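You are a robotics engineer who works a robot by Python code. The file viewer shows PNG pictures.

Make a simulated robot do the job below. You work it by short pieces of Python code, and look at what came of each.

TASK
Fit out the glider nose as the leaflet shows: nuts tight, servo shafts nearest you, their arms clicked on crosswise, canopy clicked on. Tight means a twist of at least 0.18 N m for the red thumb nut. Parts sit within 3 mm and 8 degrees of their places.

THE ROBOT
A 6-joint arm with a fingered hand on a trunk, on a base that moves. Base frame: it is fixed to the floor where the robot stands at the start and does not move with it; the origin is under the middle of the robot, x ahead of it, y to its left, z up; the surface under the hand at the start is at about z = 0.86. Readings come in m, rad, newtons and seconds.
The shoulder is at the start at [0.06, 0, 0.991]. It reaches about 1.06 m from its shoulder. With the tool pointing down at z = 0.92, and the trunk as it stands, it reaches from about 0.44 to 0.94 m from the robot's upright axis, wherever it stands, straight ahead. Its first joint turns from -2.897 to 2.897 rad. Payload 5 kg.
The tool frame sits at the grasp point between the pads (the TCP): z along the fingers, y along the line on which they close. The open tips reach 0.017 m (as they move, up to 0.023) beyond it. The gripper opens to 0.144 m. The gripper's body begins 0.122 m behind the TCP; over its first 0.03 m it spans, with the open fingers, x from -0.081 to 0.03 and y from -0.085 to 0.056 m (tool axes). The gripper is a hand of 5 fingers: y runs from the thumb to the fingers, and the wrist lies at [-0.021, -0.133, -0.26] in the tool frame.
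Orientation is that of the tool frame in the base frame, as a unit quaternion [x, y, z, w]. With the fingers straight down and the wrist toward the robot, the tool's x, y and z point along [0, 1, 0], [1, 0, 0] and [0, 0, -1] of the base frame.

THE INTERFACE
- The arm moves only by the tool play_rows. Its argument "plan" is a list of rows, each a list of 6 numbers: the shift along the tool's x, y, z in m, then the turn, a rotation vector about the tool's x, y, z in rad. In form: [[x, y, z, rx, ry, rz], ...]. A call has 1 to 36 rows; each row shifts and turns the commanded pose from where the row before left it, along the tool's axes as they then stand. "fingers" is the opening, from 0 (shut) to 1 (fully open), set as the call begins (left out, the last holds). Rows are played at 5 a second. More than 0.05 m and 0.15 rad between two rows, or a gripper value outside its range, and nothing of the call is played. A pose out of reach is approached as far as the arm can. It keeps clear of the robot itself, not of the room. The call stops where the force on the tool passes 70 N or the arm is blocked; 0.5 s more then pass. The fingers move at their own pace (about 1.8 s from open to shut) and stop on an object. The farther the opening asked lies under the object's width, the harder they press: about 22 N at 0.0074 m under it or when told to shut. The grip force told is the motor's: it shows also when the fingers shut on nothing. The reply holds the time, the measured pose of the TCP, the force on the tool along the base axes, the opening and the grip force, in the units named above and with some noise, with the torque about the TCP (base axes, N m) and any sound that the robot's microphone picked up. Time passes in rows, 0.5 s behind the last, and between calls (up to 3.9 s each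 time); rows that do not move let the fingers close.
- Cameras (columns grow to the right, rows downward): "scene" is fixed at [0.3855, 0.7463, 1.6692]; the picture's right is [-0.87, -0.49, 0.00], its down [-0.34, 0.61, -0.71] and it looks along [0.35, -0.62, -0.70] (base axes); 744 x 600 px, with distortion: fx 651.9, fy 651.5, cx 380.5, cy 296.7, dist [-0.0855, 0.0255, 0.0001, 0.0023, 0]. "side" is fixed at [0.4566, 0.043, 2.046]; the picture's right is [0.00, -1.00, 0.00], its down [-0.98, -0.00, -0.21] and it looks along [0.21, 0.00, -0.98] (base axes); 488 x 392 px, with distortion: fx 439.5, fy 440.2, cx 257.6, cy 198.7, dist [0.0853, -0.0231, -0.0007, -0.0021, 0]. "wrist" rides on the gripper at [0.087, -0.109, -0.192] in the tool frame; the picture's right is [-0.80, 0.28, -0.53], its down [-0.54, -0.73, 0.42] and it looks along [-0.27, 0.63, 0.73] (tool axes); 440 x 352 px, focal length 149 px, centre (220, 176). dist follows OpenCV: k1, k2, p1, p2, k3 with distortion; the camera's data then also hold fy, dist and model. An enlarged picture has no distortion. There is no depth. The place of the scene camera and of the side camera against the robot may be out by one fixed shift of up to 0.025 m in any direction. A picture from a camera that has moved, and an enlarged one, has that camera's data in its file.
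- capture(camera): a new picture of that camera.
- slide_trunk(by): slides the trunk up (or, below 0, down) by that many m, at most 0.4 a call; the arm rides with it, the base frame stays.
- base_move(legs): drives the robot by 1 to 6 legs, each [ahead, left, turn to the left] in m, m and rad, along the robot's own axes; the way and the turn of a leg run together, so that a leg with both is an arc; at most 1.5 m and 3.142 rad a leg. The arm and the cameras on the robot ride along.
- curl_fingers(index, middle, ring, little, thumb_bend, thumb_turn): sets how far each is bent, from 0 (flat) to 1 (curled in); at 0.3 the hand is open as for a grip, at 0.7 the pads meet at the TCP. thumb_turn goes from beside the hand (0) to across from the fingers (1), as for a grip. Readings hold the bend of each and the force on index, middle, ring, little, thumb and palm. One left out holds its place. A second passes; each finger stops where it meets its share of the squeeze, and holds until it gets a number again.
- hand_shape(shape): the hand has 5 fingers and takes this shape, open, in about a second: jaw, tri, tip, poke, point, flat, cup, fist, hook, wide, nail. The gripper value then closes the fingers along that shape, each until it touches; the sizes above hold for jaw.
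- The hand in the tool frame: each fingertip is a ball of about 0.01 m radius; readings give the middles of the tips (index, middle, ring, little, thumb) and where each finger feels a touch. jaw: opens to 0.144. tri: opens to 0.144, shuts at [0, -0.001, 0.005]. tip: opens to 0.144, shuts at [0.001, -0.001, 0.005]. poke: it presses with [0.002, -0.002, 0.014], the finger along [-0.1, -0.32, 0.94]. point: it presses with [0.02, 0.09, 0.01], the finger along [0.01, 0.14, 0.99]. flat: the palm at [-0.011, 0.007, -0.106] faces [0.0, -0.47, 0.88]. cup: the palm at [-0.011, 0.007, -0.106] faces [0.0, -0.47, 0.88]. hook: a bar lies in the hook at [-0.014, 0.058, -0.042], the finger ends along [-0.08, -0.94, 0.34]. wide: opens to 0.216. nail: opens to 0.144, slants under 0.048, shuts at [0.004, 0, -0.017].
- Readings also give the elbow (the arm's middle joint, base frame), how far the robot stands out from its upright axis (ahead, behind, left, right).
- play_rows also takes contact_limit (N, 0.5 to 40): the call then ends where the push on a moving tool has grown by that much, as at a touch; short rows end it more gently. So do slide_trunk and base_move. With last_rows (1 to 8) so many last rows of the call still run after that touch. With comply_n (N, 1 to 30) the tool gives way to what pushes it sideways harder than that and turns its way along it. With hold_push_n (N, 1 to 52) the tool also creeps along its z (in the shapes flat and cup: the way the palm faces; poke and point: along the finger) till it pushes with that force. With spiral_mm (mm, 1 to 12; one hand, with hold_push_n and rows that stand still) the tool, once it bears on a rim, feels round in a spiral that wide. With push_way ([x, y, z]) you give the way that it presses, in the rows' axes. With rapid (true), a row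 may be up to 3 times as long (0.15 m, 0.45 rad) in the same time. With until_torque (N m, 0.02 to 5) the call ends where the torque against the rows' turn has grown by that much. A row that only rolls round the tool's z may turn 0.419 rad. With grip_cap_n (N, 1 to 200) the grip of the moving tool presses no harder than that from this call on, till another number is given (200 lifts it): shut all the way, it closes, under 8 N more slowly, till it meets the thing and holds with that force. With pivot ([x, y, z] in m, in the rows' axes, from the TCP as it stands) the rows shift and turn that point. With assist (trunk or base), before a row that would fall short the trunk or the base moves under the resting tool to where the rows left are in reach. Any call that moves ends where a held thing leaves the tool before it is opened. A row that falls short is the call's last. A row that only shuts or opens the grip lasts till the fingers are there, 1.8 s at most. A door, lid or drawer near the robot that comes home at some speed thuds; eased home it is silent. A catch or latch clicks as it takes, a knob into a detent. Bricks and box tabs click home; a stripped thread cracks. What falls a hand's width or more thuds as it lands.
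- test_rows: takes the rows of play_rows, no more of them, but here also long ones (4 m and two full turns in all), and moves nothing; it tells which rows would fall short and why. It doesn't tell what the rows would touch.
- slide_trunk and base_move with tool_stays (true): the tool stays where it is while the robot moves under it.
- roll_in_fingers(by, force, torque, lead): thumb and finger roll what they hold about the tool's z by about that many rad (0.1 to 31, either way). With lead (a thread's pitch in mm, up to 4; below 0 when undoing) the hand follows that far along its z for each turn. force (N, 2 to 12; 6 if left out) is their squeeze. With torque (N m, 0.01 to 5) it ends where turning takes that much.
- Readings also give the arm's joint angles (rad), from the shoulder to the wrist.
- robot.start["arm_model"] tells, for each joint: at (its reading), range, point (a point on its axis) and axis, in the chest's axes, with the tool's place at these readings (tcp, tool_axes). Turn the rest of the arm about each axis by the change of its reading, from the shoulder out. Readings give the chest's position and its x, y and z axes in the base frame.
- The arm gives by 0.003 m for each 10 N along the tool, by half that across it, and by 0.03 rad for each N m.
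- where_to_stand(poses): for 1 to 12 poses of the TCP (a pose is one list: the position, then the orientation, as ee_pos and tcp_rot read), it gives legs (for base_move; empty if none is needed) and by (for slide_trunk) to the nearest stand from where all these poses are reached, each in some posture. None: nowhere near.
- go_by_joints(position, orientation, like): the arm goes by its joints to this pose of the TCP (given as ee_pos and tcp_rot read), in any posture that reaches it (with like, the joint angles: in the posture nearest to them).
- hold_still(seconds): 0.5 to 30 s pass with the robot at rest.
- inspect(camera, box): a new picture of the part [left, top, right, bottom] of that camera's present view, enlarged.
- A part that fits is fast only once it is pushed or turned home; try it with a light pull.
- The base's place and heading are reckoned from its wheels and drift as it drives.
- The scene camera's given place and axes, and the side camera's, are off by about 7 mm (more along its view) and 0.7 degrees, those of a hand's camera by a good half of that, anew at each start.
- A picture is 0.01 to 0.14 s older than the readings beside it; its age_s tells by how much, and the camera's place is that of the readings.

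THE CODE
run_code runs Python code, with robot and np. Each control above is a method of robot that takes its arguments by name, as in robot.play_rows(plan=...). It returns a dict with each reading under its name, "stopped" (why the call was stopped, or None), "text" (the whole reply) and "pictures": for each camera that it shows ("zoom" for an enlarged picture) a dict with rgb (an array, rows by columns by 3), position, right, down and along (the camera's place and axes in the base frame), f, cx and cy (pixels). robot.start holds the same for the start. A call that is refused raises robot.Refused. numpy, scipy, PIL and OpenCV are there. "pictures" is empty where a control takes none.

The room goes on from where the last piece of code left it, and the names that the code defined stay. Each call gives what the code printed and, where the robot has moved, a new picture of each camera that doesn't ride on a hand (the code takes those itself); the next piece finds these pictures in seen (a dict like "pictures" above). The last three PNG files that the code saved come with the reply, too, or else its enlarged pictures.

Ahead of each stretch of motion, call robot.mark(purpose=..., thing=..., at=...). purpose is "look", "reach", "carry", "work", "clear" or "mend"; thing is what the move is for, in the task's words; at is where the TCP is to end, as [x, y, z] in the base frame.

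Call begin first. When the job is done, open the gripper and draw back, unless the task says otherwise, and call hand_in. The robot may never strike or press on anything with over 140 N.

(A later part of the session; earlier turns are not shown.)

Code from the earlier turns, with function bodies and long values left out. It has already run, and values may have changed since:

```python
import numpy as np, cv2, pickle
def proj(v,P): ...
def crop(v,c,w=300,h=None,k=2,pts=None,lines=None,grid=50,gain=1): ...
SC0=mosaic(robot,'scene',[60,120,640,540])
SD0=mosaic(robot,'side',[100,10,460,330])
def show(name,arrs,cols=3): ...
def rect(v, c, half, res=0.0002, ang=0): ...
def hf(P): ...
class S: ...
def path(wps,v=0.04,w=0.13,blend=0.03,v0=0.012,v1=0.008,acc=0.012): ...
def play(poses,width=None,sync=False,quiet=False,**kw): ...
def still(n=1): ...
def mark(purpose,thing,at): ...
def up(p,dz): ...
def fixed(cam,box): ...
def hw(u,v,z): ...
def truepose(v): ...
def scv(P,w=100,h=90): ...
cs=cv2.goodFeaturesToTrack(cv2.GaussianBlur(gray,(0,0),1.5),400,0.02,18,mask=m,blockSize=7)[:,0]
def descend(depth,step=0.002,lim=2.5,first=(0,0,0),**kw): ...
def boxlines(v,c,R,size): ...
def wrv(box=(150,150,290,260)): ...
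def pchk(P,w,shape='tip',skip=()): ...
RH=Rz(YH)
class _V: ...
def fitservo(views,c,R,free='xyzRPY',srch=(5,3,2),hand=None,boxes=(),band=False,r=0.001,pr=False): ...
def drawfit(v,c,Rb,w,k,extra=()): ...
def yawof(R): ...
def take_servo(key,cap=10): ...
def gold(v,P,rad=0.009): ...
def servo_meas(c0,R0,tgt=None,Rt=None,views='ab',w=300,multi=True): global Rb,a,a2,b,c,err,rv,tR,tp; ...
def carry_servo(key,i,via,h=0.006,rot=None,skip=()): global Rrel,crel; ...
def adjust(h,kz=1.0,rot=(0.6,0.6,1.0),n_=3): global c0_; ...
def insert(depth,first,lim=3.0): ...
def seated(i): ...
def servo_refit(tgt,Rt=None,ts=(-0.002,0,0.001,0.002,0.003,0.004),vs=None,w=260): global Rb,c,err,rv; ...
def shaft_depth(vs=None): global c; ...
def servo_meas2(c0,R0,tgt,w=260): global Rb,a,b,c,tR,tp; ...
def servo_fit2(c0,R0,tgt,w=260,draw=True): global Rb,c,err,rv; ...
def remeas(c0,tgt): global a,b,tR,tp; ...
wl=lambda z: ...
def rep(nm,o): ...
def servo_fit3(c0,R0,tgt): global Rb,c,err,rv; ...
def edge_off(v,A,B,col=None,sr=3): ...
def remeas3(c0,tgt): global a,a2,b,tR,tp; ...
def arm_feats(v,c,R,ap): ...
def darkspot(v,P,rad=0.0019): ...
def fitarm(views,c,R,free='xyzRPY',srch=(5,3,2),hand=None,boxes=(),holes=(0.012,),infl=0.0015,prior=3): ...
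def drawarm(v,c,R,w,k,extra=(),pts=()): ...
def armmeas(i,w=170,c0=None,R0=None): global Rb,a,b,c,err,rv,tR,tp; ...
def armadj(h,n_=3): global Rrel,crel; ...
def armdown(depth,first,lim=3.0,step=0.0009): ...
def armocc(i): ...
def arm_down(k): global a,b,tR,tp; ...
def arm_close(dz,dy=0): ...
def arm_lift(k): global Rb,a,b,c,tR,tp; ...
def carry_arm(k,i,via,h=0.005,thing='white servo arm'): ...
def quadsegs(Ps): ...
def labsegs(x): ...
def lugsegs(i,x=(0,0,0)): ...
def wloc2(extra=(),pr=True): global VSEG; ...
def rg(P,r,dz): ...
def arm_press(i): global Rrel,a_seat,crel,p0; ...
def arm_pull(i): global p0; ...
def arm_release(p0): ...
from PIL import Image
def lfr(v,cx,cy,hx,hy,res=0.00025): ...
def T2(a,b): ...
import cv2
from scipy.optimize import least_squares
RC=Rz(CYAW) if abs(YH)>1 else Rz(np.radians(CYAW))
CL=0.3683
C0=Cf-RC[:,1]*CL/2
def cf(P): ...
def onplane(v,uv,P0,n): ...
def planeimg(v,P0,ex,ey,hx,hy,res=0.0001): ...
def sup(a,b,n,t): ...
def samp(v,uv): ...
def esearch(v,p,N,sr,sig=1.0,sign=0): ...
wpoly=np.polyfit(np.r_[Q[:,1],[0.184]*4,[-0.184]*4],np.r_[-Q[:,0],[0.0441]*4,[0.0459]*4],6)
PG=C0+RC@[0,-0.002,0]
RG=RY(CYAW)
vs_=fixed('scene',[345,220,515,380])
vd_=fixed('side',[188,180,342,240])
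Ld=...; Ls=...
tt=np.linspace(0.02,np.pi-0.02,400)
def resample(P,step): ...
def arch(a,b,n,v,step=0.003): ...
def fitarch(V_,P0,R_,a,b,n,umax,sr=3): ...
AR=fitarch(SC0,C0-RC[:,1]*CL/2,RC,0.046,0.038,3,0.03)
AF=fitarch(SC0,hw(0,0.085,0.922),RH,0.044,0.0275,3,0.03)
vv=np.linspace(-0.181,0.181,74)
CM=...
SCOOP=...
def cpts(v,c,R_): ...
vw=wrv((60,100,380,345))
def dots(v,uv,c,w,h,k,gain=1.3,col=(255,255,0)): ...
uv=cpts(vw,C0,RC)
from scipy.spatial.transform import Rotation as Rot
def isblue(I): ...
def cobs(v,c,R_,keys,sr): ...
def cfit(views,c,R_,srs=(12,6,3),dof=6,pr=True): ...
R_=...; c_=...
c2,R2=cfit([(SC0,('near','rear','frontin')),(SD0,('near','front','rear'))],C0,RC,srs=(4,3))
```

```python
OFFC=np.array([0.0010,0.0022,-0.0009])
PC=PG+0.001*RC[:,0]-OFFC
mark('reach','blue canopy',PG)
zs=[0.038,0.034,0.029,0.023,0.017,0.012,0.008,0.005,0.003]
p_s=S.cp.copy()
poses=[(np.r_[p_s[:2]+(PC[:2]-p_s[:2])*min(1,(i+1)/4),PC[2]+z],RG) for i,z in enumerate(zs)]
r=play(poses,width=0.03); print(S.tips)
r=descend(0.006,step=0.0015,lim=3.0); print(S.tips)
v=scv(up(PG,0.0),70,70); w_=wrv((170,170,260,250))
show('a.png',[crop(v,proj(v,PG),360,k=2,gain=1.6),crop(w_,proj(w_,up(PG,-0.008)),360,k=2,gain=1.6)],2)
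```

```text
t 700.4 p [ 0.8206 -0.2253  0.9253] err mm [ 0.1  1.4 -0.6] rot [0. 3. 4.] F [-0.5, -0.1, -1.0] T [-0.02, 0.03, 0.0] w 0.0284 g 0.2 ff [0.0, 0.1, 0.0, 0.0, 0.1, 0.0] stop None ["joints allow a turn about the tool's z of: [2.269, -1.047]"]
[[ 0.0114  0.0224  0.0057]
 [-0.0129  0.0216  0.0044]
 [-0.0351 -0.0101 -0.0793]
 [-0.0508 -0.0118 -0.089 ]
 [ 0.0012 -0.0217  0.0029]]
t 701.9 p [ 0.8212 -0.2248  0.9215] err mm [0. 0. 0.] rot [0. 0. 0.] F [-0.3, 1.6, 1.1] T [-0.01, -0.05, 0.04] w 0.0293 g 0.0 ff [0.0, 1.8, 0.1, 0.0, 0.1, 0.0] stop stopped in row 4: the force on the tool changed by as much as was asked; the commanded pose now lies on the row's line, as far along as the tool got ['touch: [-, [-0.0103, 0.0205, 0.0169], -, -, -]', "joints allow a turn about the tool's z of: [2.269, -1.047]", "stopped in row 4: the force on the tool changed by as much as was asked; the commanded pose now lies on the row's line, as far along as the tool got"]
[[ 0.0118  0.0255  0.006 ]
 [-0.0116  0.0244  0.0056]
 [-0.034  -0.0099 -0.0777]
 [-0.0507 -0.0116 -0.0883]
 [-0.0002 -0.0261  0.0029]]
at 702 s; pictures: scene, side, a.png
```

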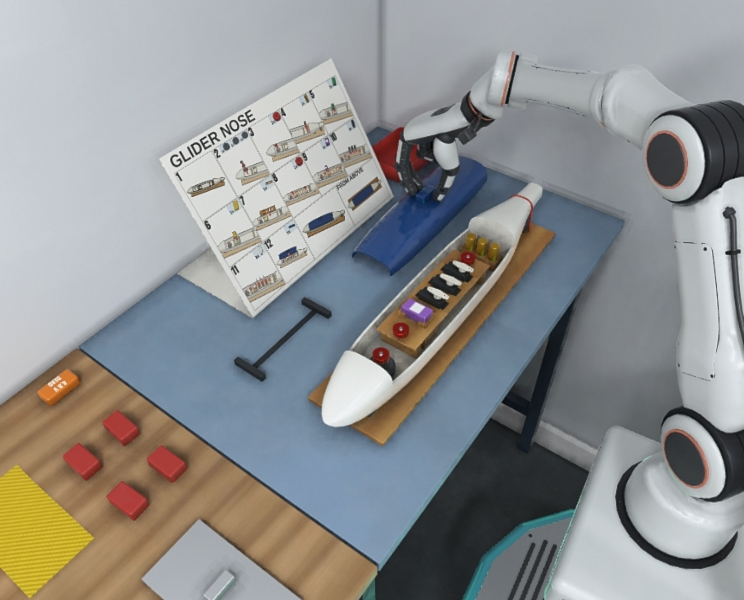

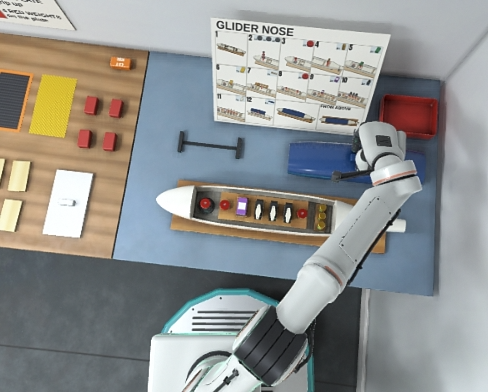

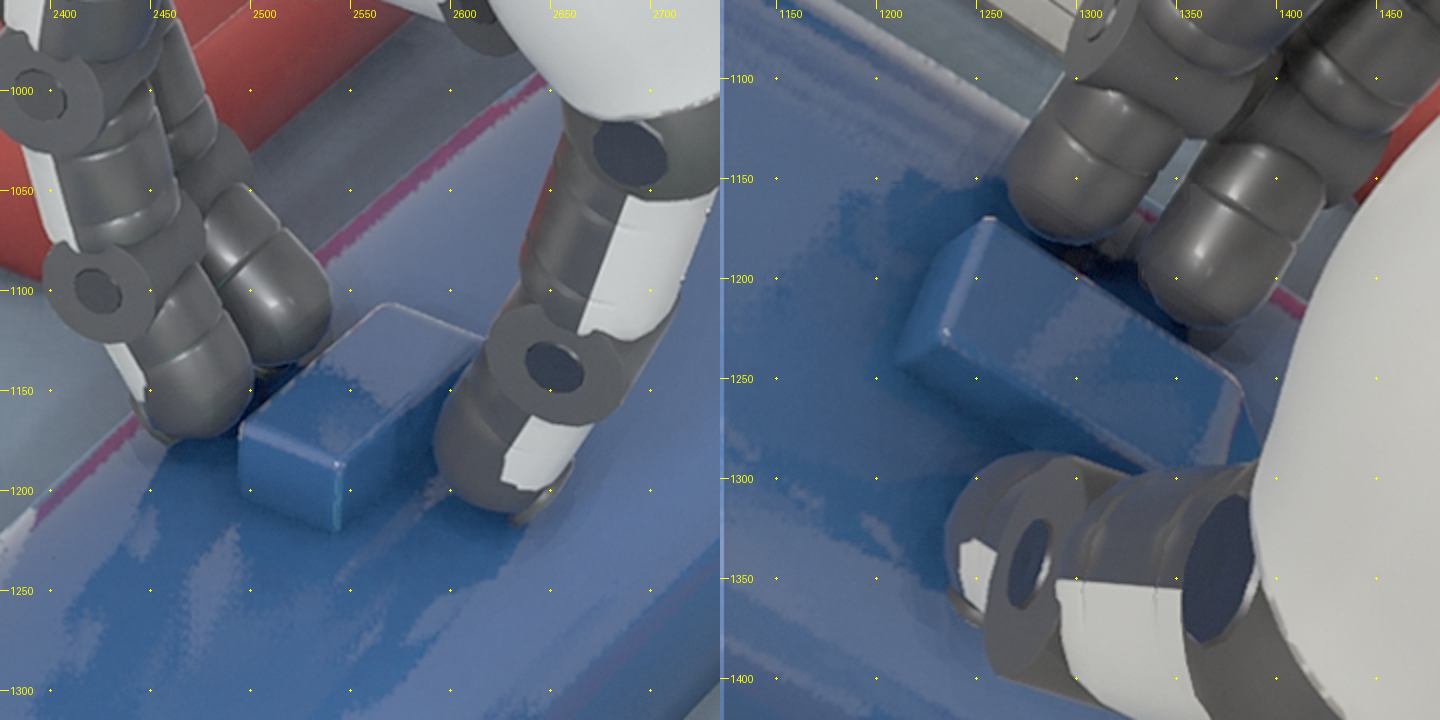

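```python
mark('reach','blue canopy',S.p)
r=play(still(3),width=0.008,grip_cap_n=14); print(S.tips)
v=scv(up(PG,0.0),70,70); w_=wrv((70,140,280,290))
c_,R_=cfit([(w_,('near','front','rear'))],C0,RC,srs=(16,8,3)); print((c_-C0)@RC*1000,np.degrees(Rot.from_matrix(RC.T@R_).as_rotvec()))
show('a.png',[crop(v,proj(v,PG),360,k=2,gain=1.6),crop(w_,proj(w_,up(PG,-0.008)),360,k=2,gain=1.6)],2)
```

```text
t 703.3 p [ 0.8212 -0.2252  0.9216] err mm [0.7 1.5 0.1] rot [0. 0. 3.] F [0.4, 0.2, 2.1] T [-0.03, -0.09, 0.0] w 0.0181 g 14.2 ff [6.8, 5.7, 0.1, 0.0, 11.9, 0.0] stop None ['mean force: [-0.11, 0.17, 2.1]', 'touch: [[0.0113, 0.0133, 0.0078], [-0.0127, 0.0103, 0.0059], -, -, [-0.0001, -0.0115, 0.0034]]', "joints allow a turn about the tool's z of: [2.269, -1.047]"]
[[ 0.0122  0.0177  0.0048]
 [-0.0123  0.0182  0.0047]
 [-0.0349 -0.0098 -0.0893]
 [-0.052  -0.0095 -0.0975]
 [ 0.0006 -0.0192  0.0039]]
[('wrist', 'near', 71, 0.24), ('wrist', 'front', 23, 0.17), ('wrist', 'rear', 4, 0.3)]
sd mm [0.51 1.22 1.01] deg [0.93 0.7  0.23]
[ 0.9435  0.2107 -1.8503] [-0.547  -0.6884 -0.4338]
at 703 s; pictures: scene, side, a.png
```

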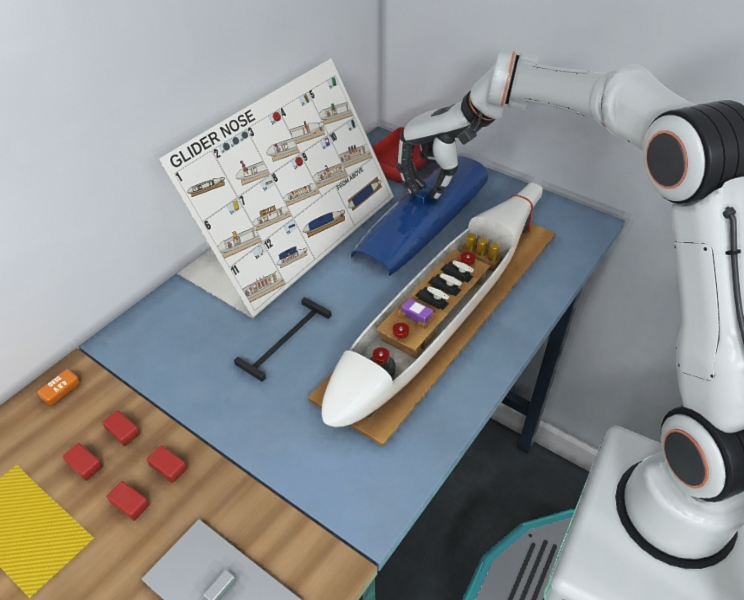

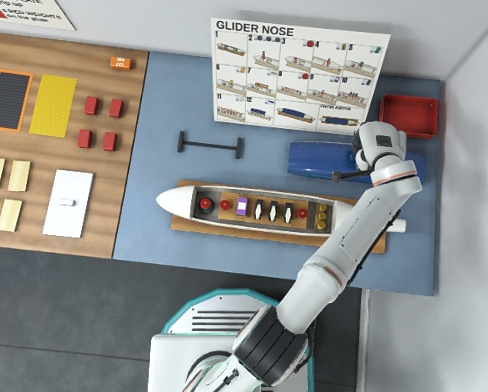

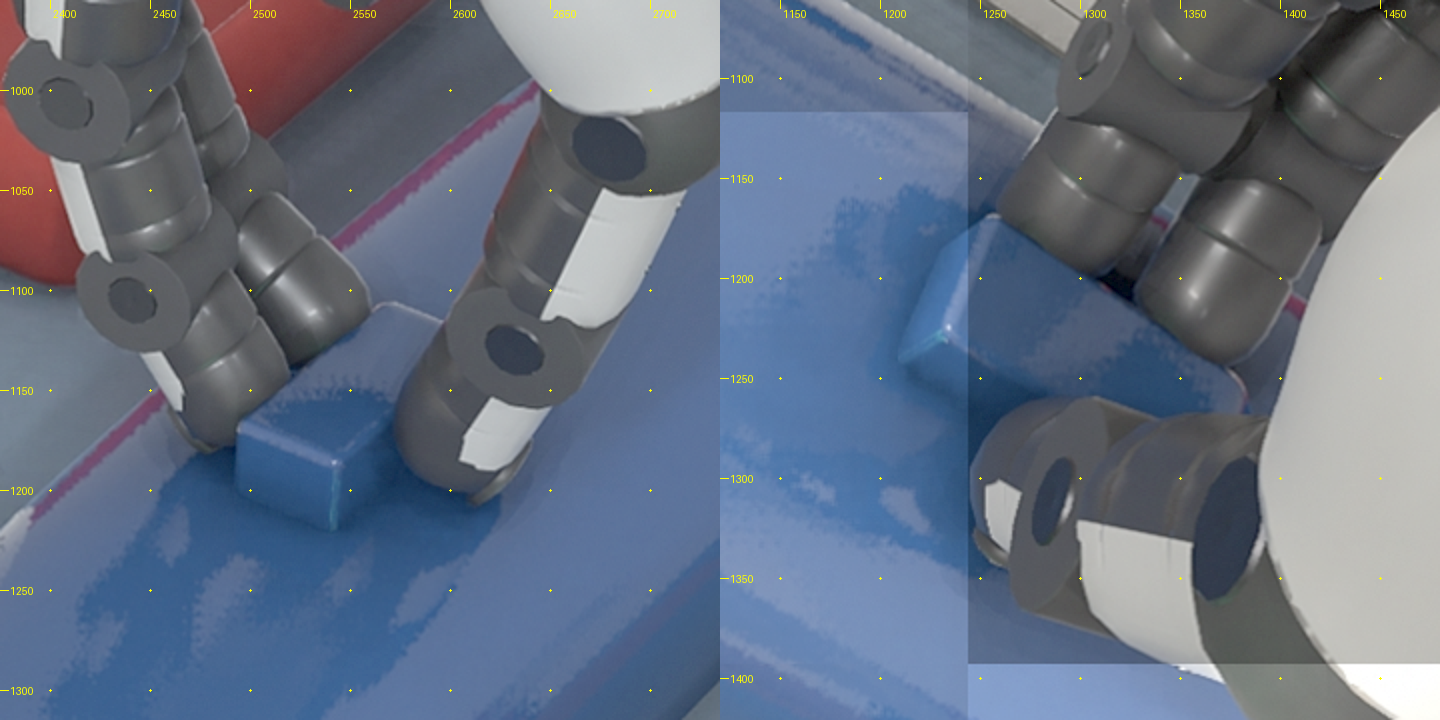

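```python
HC=hw(0,-0.1001,0.922)
mark('carry','blue canopy',hw(0.001,-0.102,0.985))
p0=S.cp.copy()
r=play([(up(p0,z),RG) for z in (0.002,0.007,0.015,0.027,0.04)]); print(S.tips)
def cmeas(c,R_,srs=(16,8,3),wr=True,name='a.png'):
    global cs,cd,cw
    def box(V_,pad,lim):
        uv=cpts(V_,c,R_); uv=(uv+0.5)/6; return [int(max(0,uv[:,0].min()-pad)),int(max(0,uv[:,1].min()-pad)),int(min(lim[0],uv[:,0].max()+pad)),int(min(lim[1],uv[:,1].max()+pad))]
    cs=fixed('scene',box(SC0,12,(744,600))); cd=fixed('side',box(SD0,10,(488,392)))
    c1,R1=cfit([(cs,('near','rear','frontin')),(cd,('near','front','rear'))],c,R_,srs=srs)
    us,ud=cpts(cs,c1,R1),cpts(cd,c1,R1)
    ms,md=(us.min(0)+us.max(0))/2,(ud.min(0)+ud.max(0))/2
    Image.fromarray(dots(cs,us,ms,1000,1150,1.2)).save('a.png'); Image.fromarray(dots(cd,ud,md,1040,400,1.5,1.15)).save('b.png')
    return c1,R1
c_,R_=cmeas(up(C0,0.039),RC); print((c_-C0)@RC*1000,np.degrees(Rot.from_matrix(RC.T@R_).as_rotvec()))
```

```text
t 704.8 p [ 0.82   -0.2259  0.9604] err mm [-0.5  0.8 -1.1] rot [0. 3. 1.] F [-0.5, -0.2, -0.2] T [0.01, 0.03, 0.0] w 0.0177 g 14.2 ff [5.5, 5.4, 0.0, 0.0, 11.5, 0.1] stop None ['touch: [[0.0115, 0.0097, 0.0048], [-0.0122, 0.0097, 0.0055], -, -, [0.0008, -0.0111, 0.005]]', "joints allow a turn about the tool's z of: [2.269, -1.047]"]
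[[ 0.0122  0.0177  0.0048]
 [-0.0123  0.0182  0.0047]
 [-0.0351 -0.0068 -0.0925]
 [-0.0525 -0.0078 -0.1001]
 [-0.0003 -0.0178  0.0046]]
[('scene', 'near', 70, 0.24), ('scene', 'rear', 31, 0.07), ('scene', 'frontin', 35, 0.26), ('side', 'near', 44, 0.26), ('side', 'front', 33, 0.21), ('side', 'rear', 3, 0.3)]
sd mm [0.05 0.06 0.07] deg [0.02 0.11 0.02]
[ 0.4553  0.4445 39.5498] [ 0.0415  0.4936 -0.3429]
at 705 s; pictures: scene, side, a.png, b.png
```

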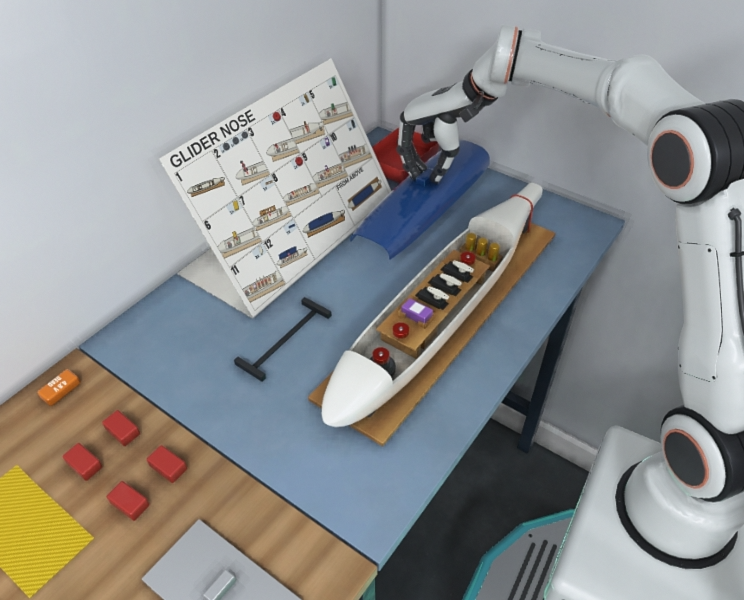

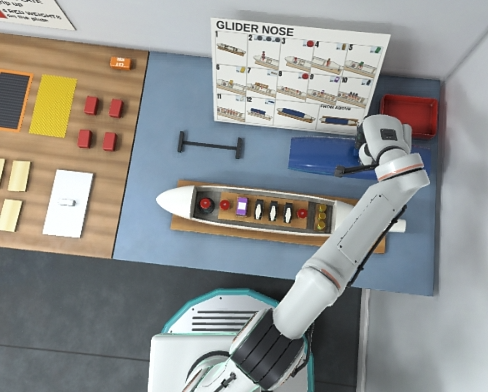

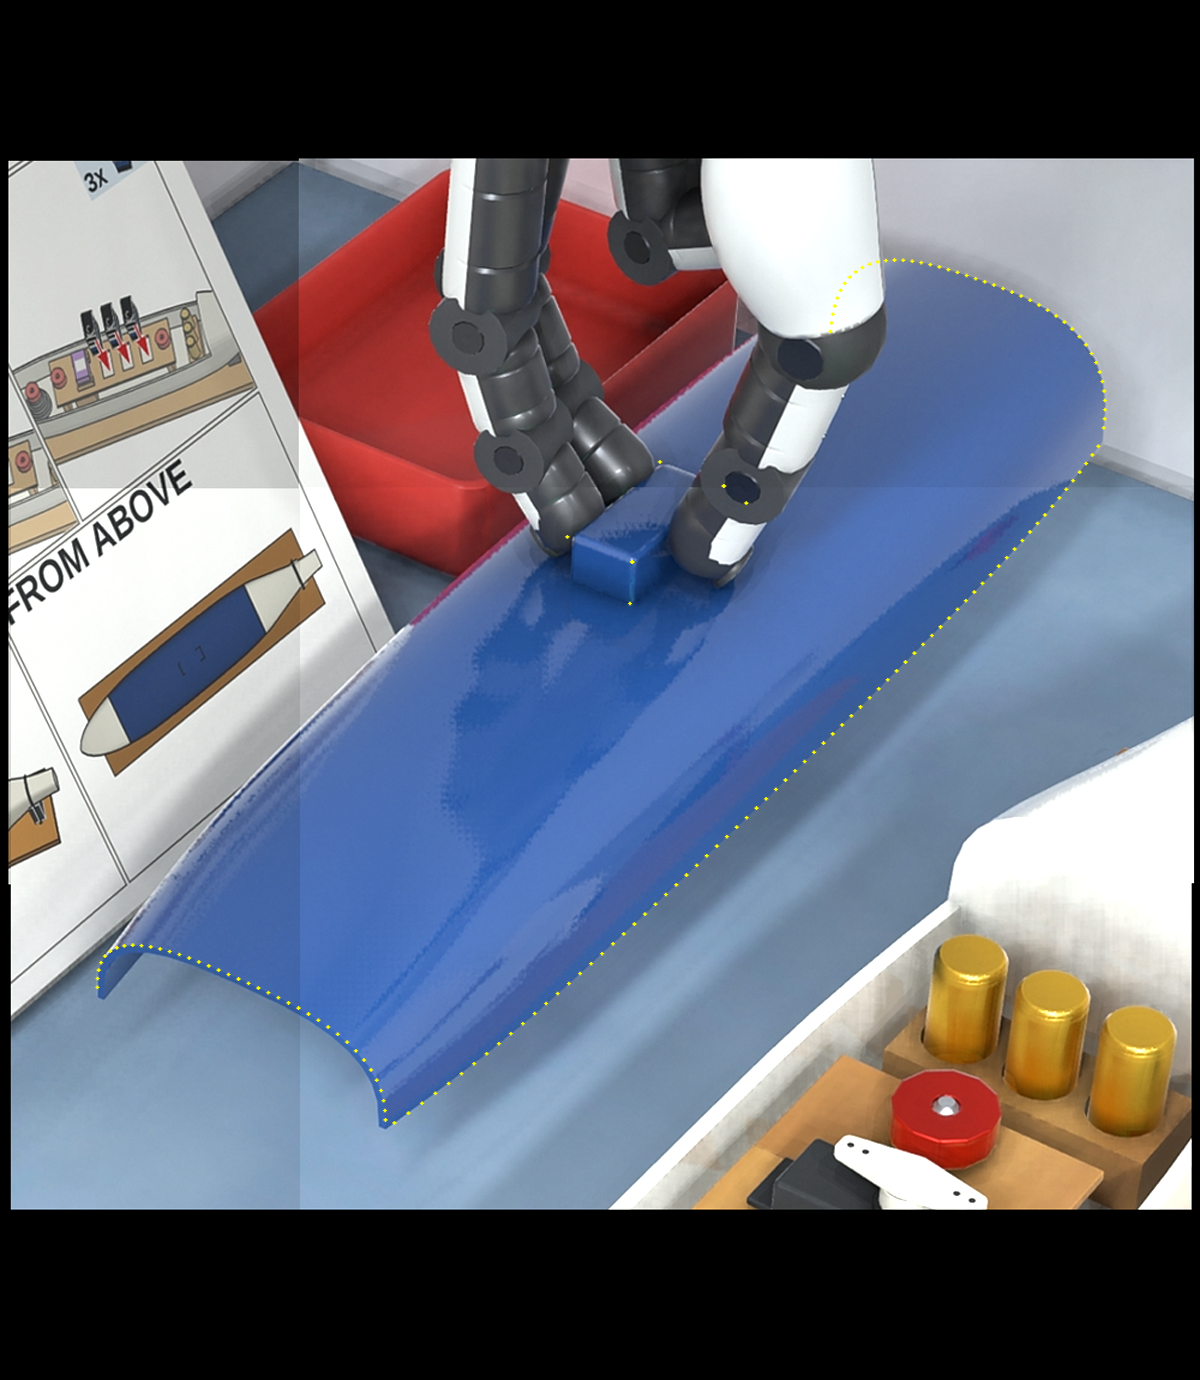

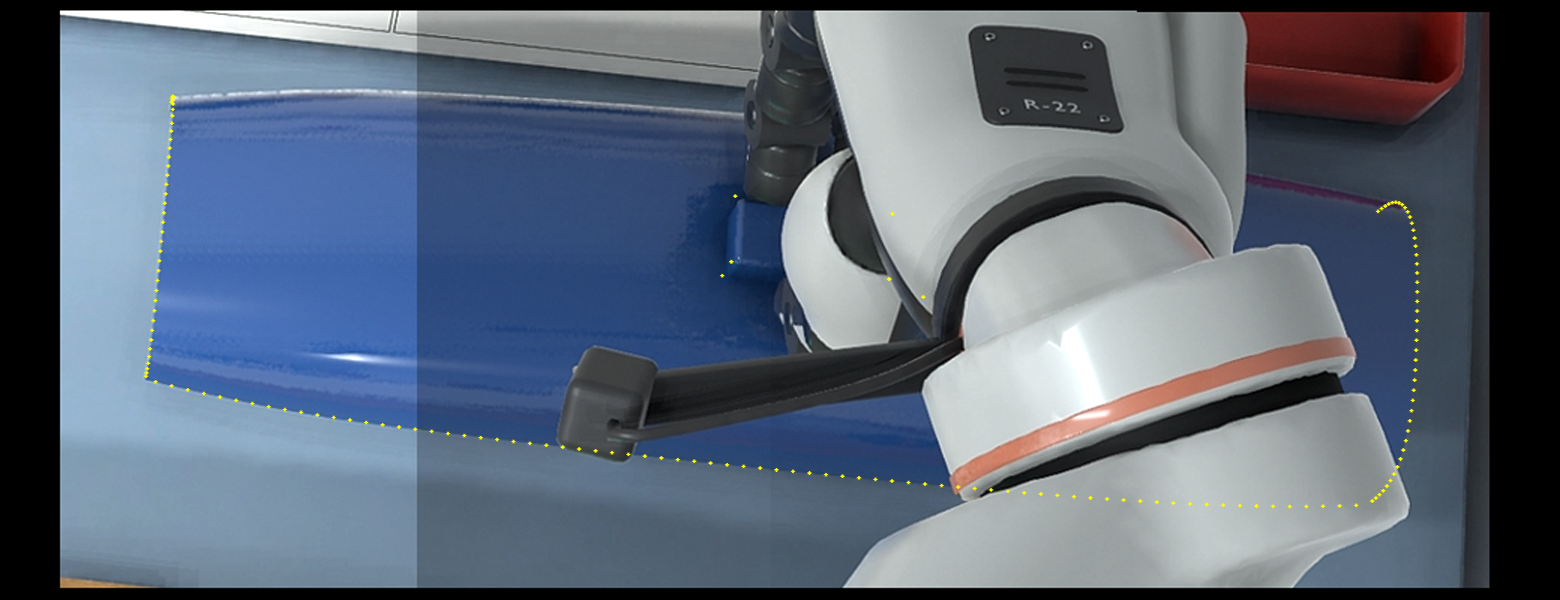

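```python
def tool_for(cn,Rn,c,R_):
    Q=Rn@R_.T; return cn+Q@(S.cp-c), Q@S.cR
print(hf(c_))
wps=[tool_for(hw(u,v,z),RH,c_,R_) for u,v,z in [(0.163,-0.305,0.955),(0.115,-0.225,0.987),(0.015,-0.113,0.984),(0,-0.1001,0.965)]]
P_=path(wps,v=0.032,v0=0.014,v1=0.006,acc=0.008)
cin=S.cR.T@(c_-S.cp); Rin=S.cR.T@R_
print([tuple(np.round(hf(p+R@cin),3)) for p,R in P_])
pchk(P_,0.02,'tip',('canopy',))
r=play(P_); print(S.tips[[0,1,4]])
c_,R_=cmeas(S.cp+S.cR@cin,S.cR@Rin); print((c_-HC)@RH*1000,np.degrees(Rot.from_matrix(RH.T@R_).as_rotvec()))
```

```text
[ 0.1727 -0.3375  0.898 ]
[(np.float64(0.171), np.float64(-0.331), np.float64(0.909)), (np.float64(0.168), np.float64(-0.321), np.float64(0.927)), (np.float64(0.161), np.float64(-0.305), np.float64(0.948)), (np.float64(0.15), np.float64(-0.284), np.float64(0.963)), (np.float64(0.135), np.float64(-0.259), np.float64(0.973)), (np.float64(0.12), np.float64(-0.235), np.float64(0.982)), (np.float64(0.102), np.float64(-0.211), np.float64(0.986)), (np.float64(0.082), np.float64(-0.189), np.float64(0.986)), (np.float64(0.062), np.float64(-0.166), np.float64(0.985)), (np.float64(0.042), np.float64(-0.143), np.float64(0.985)), (np.float64(0.024), np.float64(-0.123), np.float64(0.982)), (np.float64(0.011), np.float64(-0.109), np.float64(0.977)), (np.float64(0.003), np.float64(-0.103), np.float64(0.969)), (np.float64(-0.0), np.float64(-0.1), np.float64(0.965))]
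rows 14 clear ((65, 'armon0', 12), 13) every row is in reach
t 708.7 p [0.6748 0.0258 1.0291] err mm [ 1.  -2.3  0.7] rot [-4.  3.  0.] F [0.0, 0.3, -0.6] T [0.0, 0.02, 0.02] w 0.0178 g 13.7 ff [5.2, 5.5, 0.1, 0.0, 10.9, 0.0] stop None ['touch: [[0.0123, 0.01, 0.0051], [-0.0116, 0.0101, 0.0044], -, -, [0.0007, -0.0111, 0.0054]]', "joints allow a turn about the tool's z of: [2.967, -1.745]"]
[[ 0.0122  0.0177  0.0048]
 [-0.0123  0.0182  0.0047]
 [ 0.0005 -0.0193  0.0039]]
[('scene', 'near', 72, 0.23), ('scene', 'rear', 19, 0.15), ('scene', 'frontin', 36, 0.37), ('side', 'near', 46, 0.29), ('side', 'front', 32, 0.22), ('side', 'rear', 36, 0.23)]
sd mm [0.04 0.04 0.07] deg [0.02 0.13 0.01]
[-0.0347 -0.7751 43.088 ] [-0.0374  0.0589  0.7758]
at 709 s; pictures: scene, side, a.png, b.png
```

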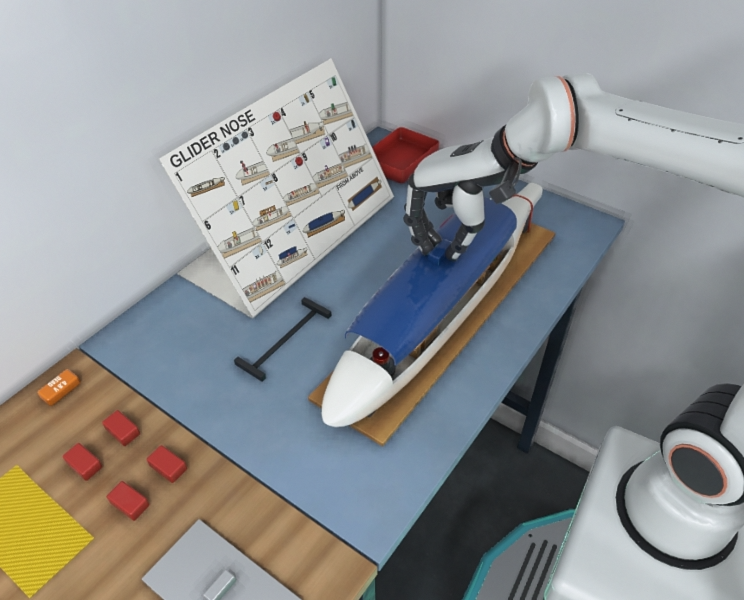

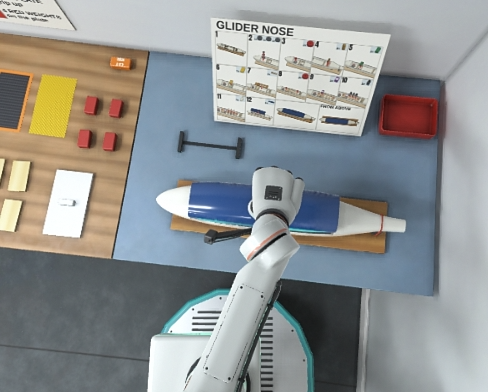

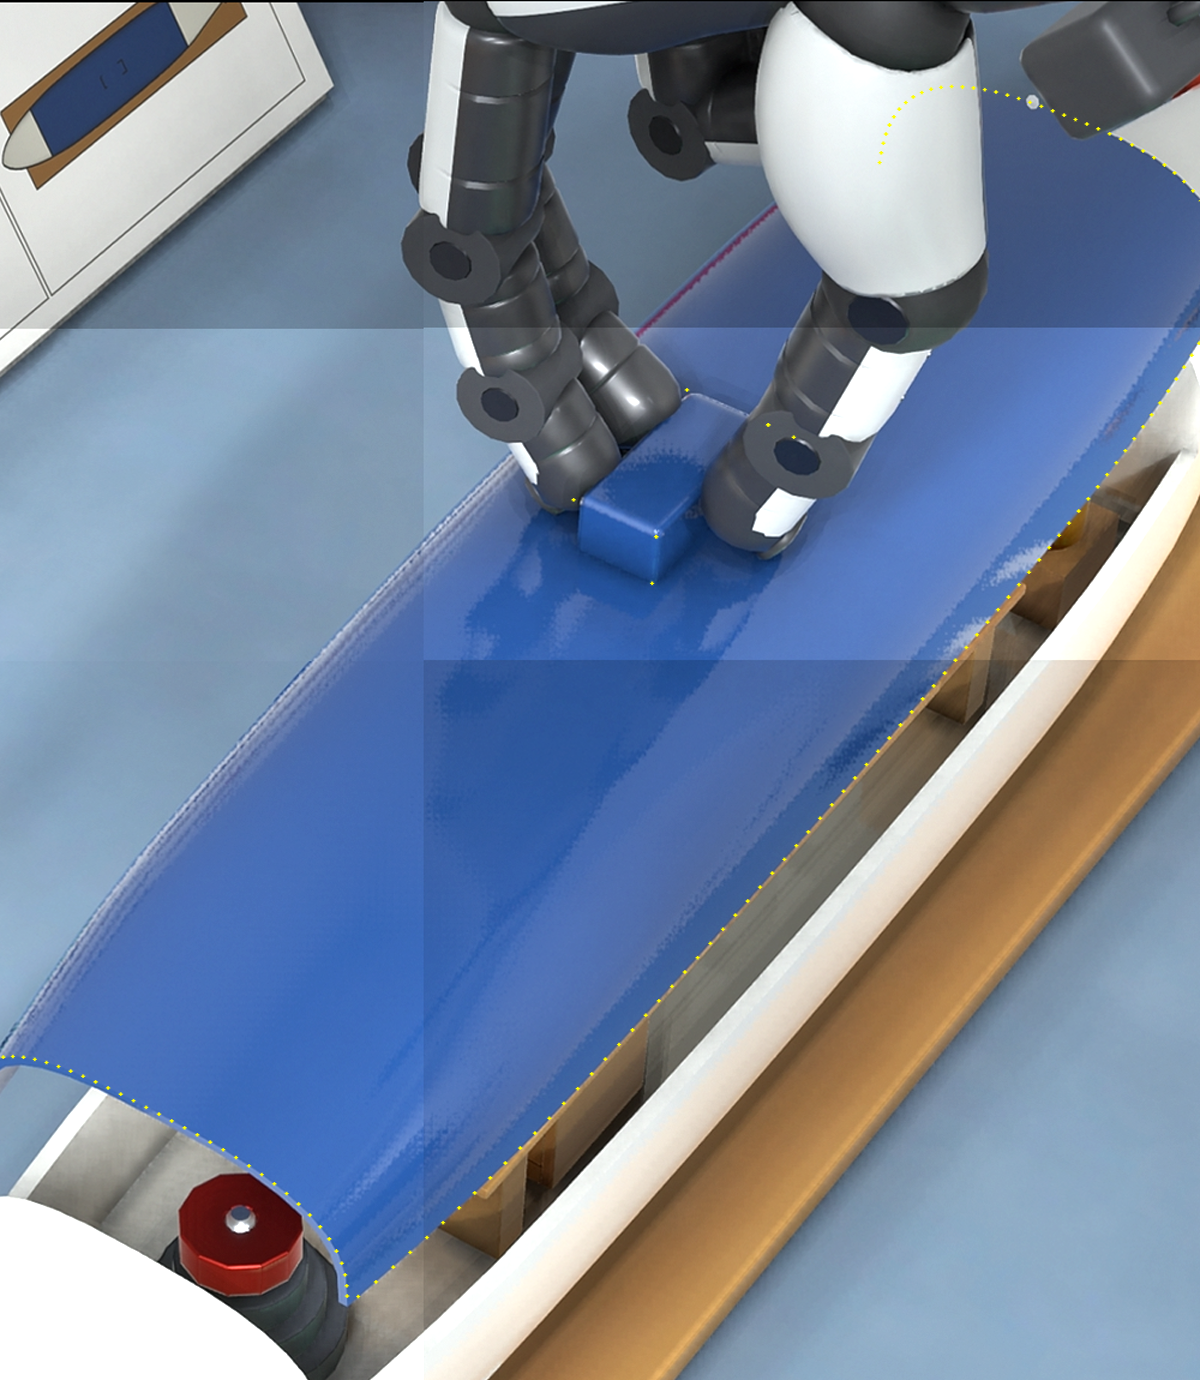

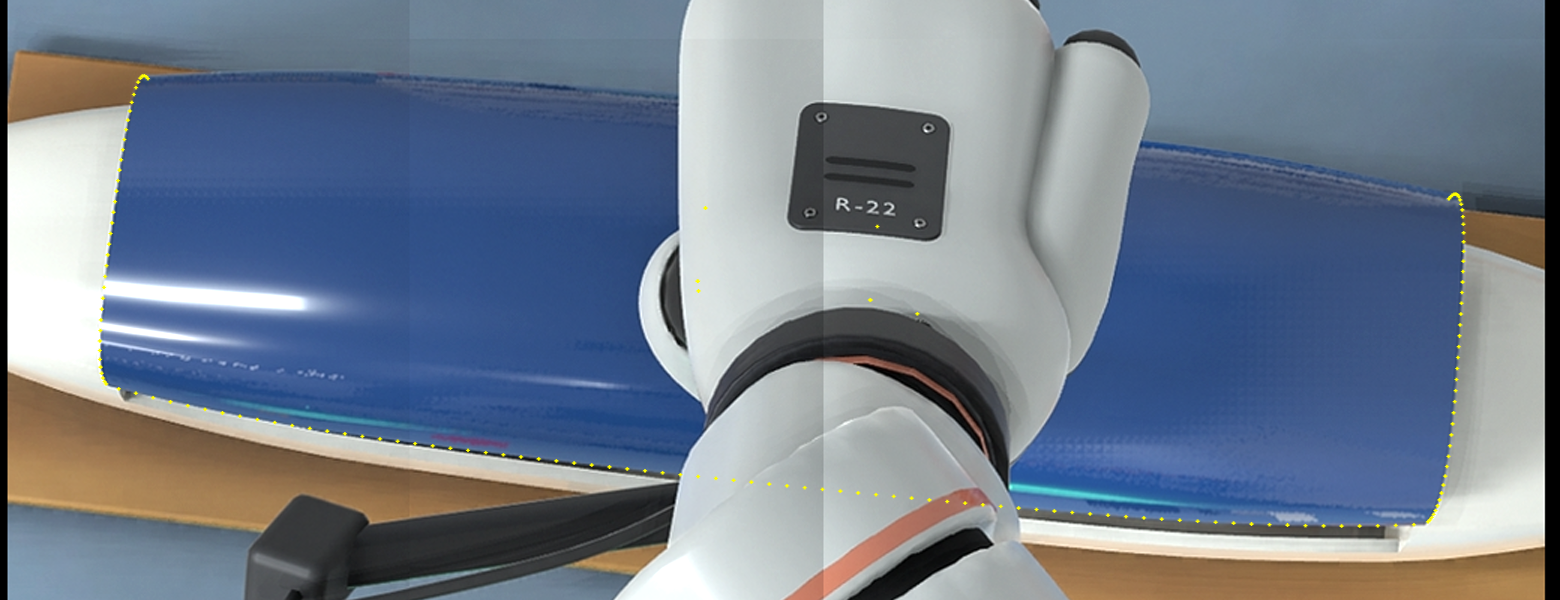

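```python
def shift(va,vb,P,h=30):
    p=np.round(proj(va,P)).astype(int)
    A=cv2.cvtColor(va.rgb[p[1]-h:p[1]+h,p[0]-h:p[0]+h],cv2.COLOR_RGB2GRAY).astype(np.float32); B=cv2.cvtColor(vb.rgb[p[1]-h-5:p[1]+h+5,p[0]-h-5:p[0]+h+5],cv2.COLOR_RGB2GRAY).astype(np.float32)
    m=cv2.matchTemplate(B,A,cv2.TM_CCOEFF_NORMED); y,x=np.unravel_index(m.argmax(),m.shape)
    sub=lambda a,b,c:(a-c)/(2*(a-2*b+c))
    if 0<x<10 and 0<y<10: return round(float(x-5+sub(*m[y,x-1:x+2])),2),round(float(y-5+sub(*m[y-1:y+2,x])),2),round(float(m.max()),3)
    return x-5,y-5,m.max()
for u,v in [(-0.044,0.085),(0.044,0.085),(-0.046,-0.285),(0.046,-0.285)]:
    P=hw(u,v,0.922); print(u,v,shift(SD0,vd_,P,18),shift(SC0,vs_,P,18))
# hull seat by the same edge model: bulkhead arches and near rim
def hobs(v,keys,c,R_,sr):
    out=[]
    for k in keys:
        M={'near':CM['near'],'front':arch(0.0439,0.0273,2.88,0.1851),'rear':arch(0.046,0.0384,2.88,-0.1851)}[k]
        if k!='near': M=M[M[:,2]>0.008]
        if k=='front' and v.cam=='scene': M=M[M[:,0]<0.03]
        if k=='rear' and v.cam=='scene': M=M[M[:,0]>-0.0]
        p=proj(v,c+M@R_.T); t=np.gradient(p,axis=0); t/=np.linalg.norm(t,axis=1)[:,None]; N=np.c_[-t[:,1],t[:,0]]
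        q,g,s=esearch(v,p,N,sr); ok=(g>2.5)&(np.abs(s)<sr-0.3); out.append((v,M[ok],q[ok],N[ok],k))
    return out
ch,Rh=HC.copy(),RH.copy()
for sr in (2.5,2):
    obs=hobs(SC0,('near','front','rear'),ch,Rh,sr)+hobs(SD0,('near','front','rear'),ch,Rh,sr)
    def f(x):
        Rn=Rot.from_rotvec([x[3],0,x[4]]).as_matrix()@Rh
        return np.concatenate([np.sum((proj(v,ch+x[:3]+M@Rn.T)-q)*N,1) for v,M,q,N,k in obs if len(M)])
    o=least_squares(f,np.zeros(5),loss='soft_l1',f_scale=0.4,x_scale=1e-3); ch=ch+o.x[:3]; Rh=Rot.from_rotvec([o.x[3],0,o.x[4]]).as_matrix()@Rh
print([(v.cam,k,len(M),round(float(np.median(np.sum((proj(v,ch+M@Rh.T)-q)*N,1))),2)) for v,M,q,N,k in obs if len(M)])
print((ch-HC)@RH*1000,np.degrees(Rot.from_matrix(RH.T@Rh).as_rotvec()))
```

```text
-0.044 0.085 (np.int64(5), np.int64(1), np.float32(0.84121746)) (np.int64(-5), np.int64(-5), np.float32(0.0))
0.044 0.085 (-0.12, -0.16, 0.973) (np.int64(5), np.int64(-5), np.float32(0.4943158))
-0.046 -0.285 (1.19, 0.54, 0.367) (-3.27, 3.68, 0.668)
0.046 -0.285 (-0.28, -0.1, 0.97) (-0.29, -0.45, 0.966)
[('scene', 'near', 72, -0.13), ('scene', 'front', 28, 0.02), ('scene', 'rear', 21, -0.05), ('side', 'near', 73, -0.01), ('side', 'front', 34, 0.02), ('side', 'rear', 34, -0.24)]
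[0.2533 0.1631 0.075 ] [0.0404 0.0044 0.0321]
at 709 s; pictures: none, as the robot has not moved
```

```python
ims=[]
for V_ in (SD0,vd_,SC0,vs_):
    for u,v in [(-0.044,0.085),(0.044,0.085),(-0.046,-0.285),(0.046,-0.285)]:
        P=hw(u,v,0.922); ims.append(dots(V_,proj(V_,np.array([P])),proj(V_,P),60,60,5,1.0,(255,0,0)))
show('a.png',ims,4)
nd=fixed('side',[150,175,215,235]); td=fixed('side',[350,195,415,255])
for nm,V_,P in [('nose',nd,hw(0,0.178,0.915)),('tail',td,hw(0,-0.464,0.925)),('band',td,hw(0,-0.405,0.935))]: print(nm,shift(SD0,V_,P,40))
```

```text
nose (-0.14, 0.08, 0.992)
tail (-0.19, 0.23, 0.971)
band (-0.03, -0.02, 0.856)
at 709 s; pictures: a.png
```

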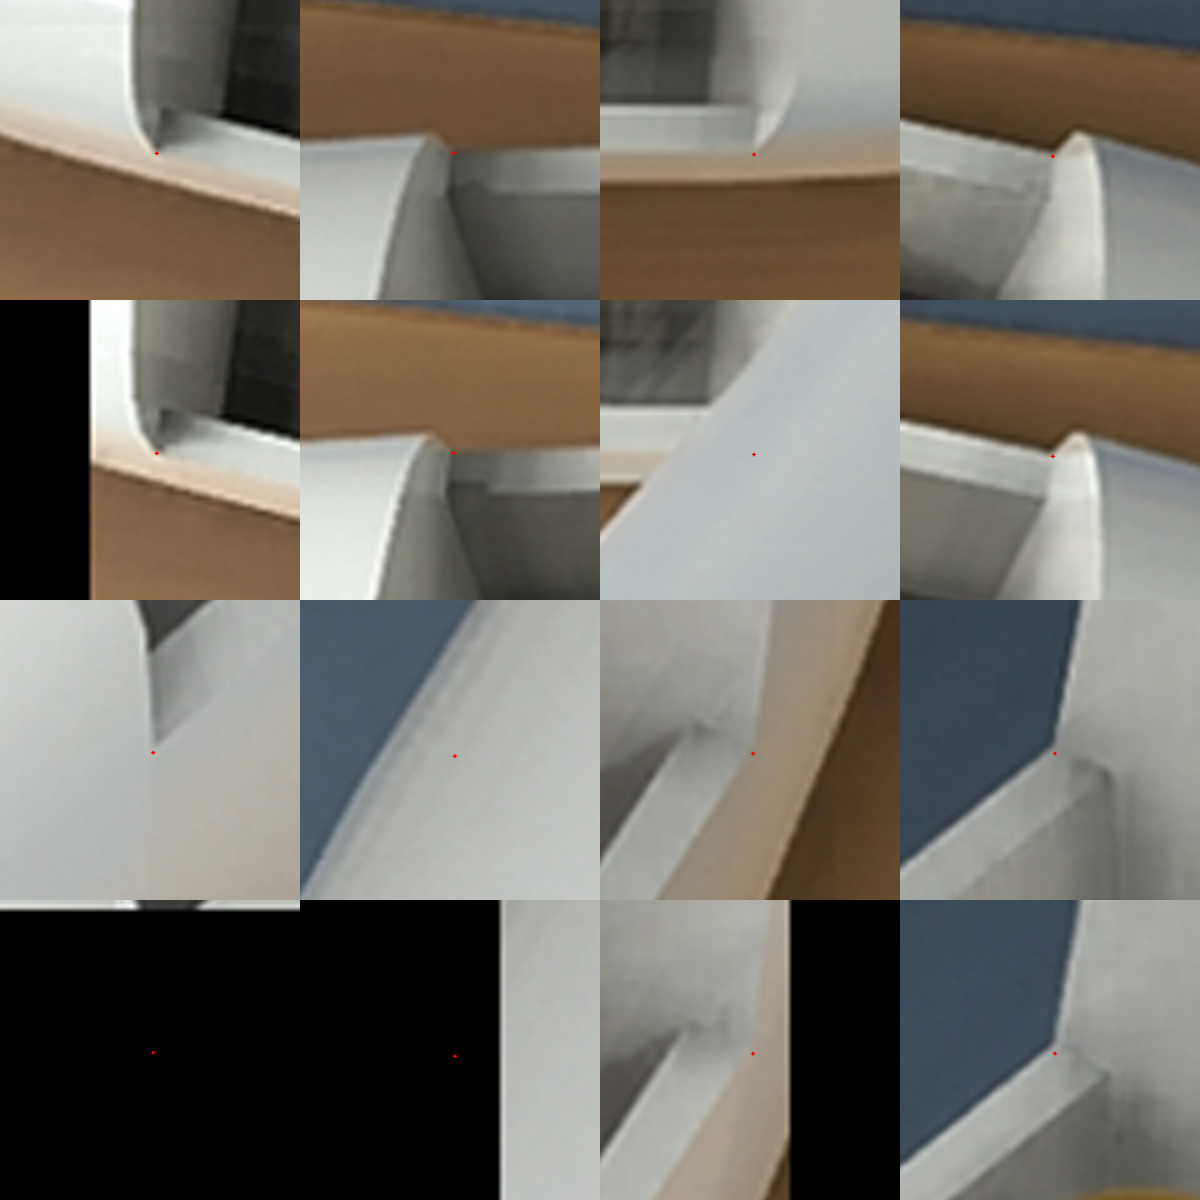

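```python
def clower(z1,n,ncorr=2,lim=3.0,**kw):
    global cin,Rin
    pe,Re=tool_for(up(ch,z1),Rh,c_,R_); ps,Rs=S.cp.copy(),S.cR.copy(); rv=Rot.from_matrix(Re@Rs.T).as_rotvec()
    cin=S.cR.T@(c_-S.cp); Rin=S.cR.T@R_; poses=[]
    for i in range(1,n+1):
        a=min(1,i/ncorr); poses.append((np.r_[ps[:2]+(pe[:2]-ps[:2])*a,ps[2]+(pe[2]-ps[2])*i/n],Rot.from_rotvec(rv*a).as_matrix()@Rs))
    return play(poses,contact_limit=lim,**kw)
def crep():
    d=(c_-ch)@Rh*1000; rv=np.degrees(Rot.from_matrix(Rh.T@R_).as_rotvec())
    print('off u,v,z',np.round(d,2),'rot',np.round(rv,2),'front',np.round((c_+R_@[0,CL/2,0]-ch)@Rh*1000,1),'rear',np.round((c_+R_@[0,-CL/2,0]-ch)@Rh*1000,1))
r=clower(0.026,5)
c_,R_=cmeas(S.cp+S.cR@cin,S.cR@Rin,srs=(10,5,3)); crep()
```

```text
t 710.2 p [0.6745 0.03   1.0108] err mm [ 0.4  1.  -0.6] rot [-3.  1. -1.] F [0.0, -0.1, -0.3] T [-0.01, 0.01, 0.03] w 0.0178 g 14.1 ff [5.2, 5.5, 0.0, 0.1, 11.1, 0.0] stop None ['touch: [[0.0119, 0.0104, 0.0051], [-0.0122, 0.0098, 0.0044], -, -, [0.0004, -0.0111, 0.0049]]', "joints allow a turn about the tool's z of: [4.189, -1.745]"]
[('scene', 'near', 73, 0.25), ('scene', 'rear', 16, 0.21), ('scene', 'frontin', 37, 0.22), ('side', 'near', 55, 0.49), ('side', 'front', 30, 0.0), ('side', 'rear', 38, 0.63)]
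sd mm [0.04 0.04 0.08] deg [0.03 0.13 0.01]
off u,v,z [-0.43  1.05 25.18] rot [ 0.13 -0.32 -0.08] front [ -0.2 185.2  25.6] rear [  -0.7 -183.1   24.8]
at 710 s; pictures: scene, side, a.png, b.png
```

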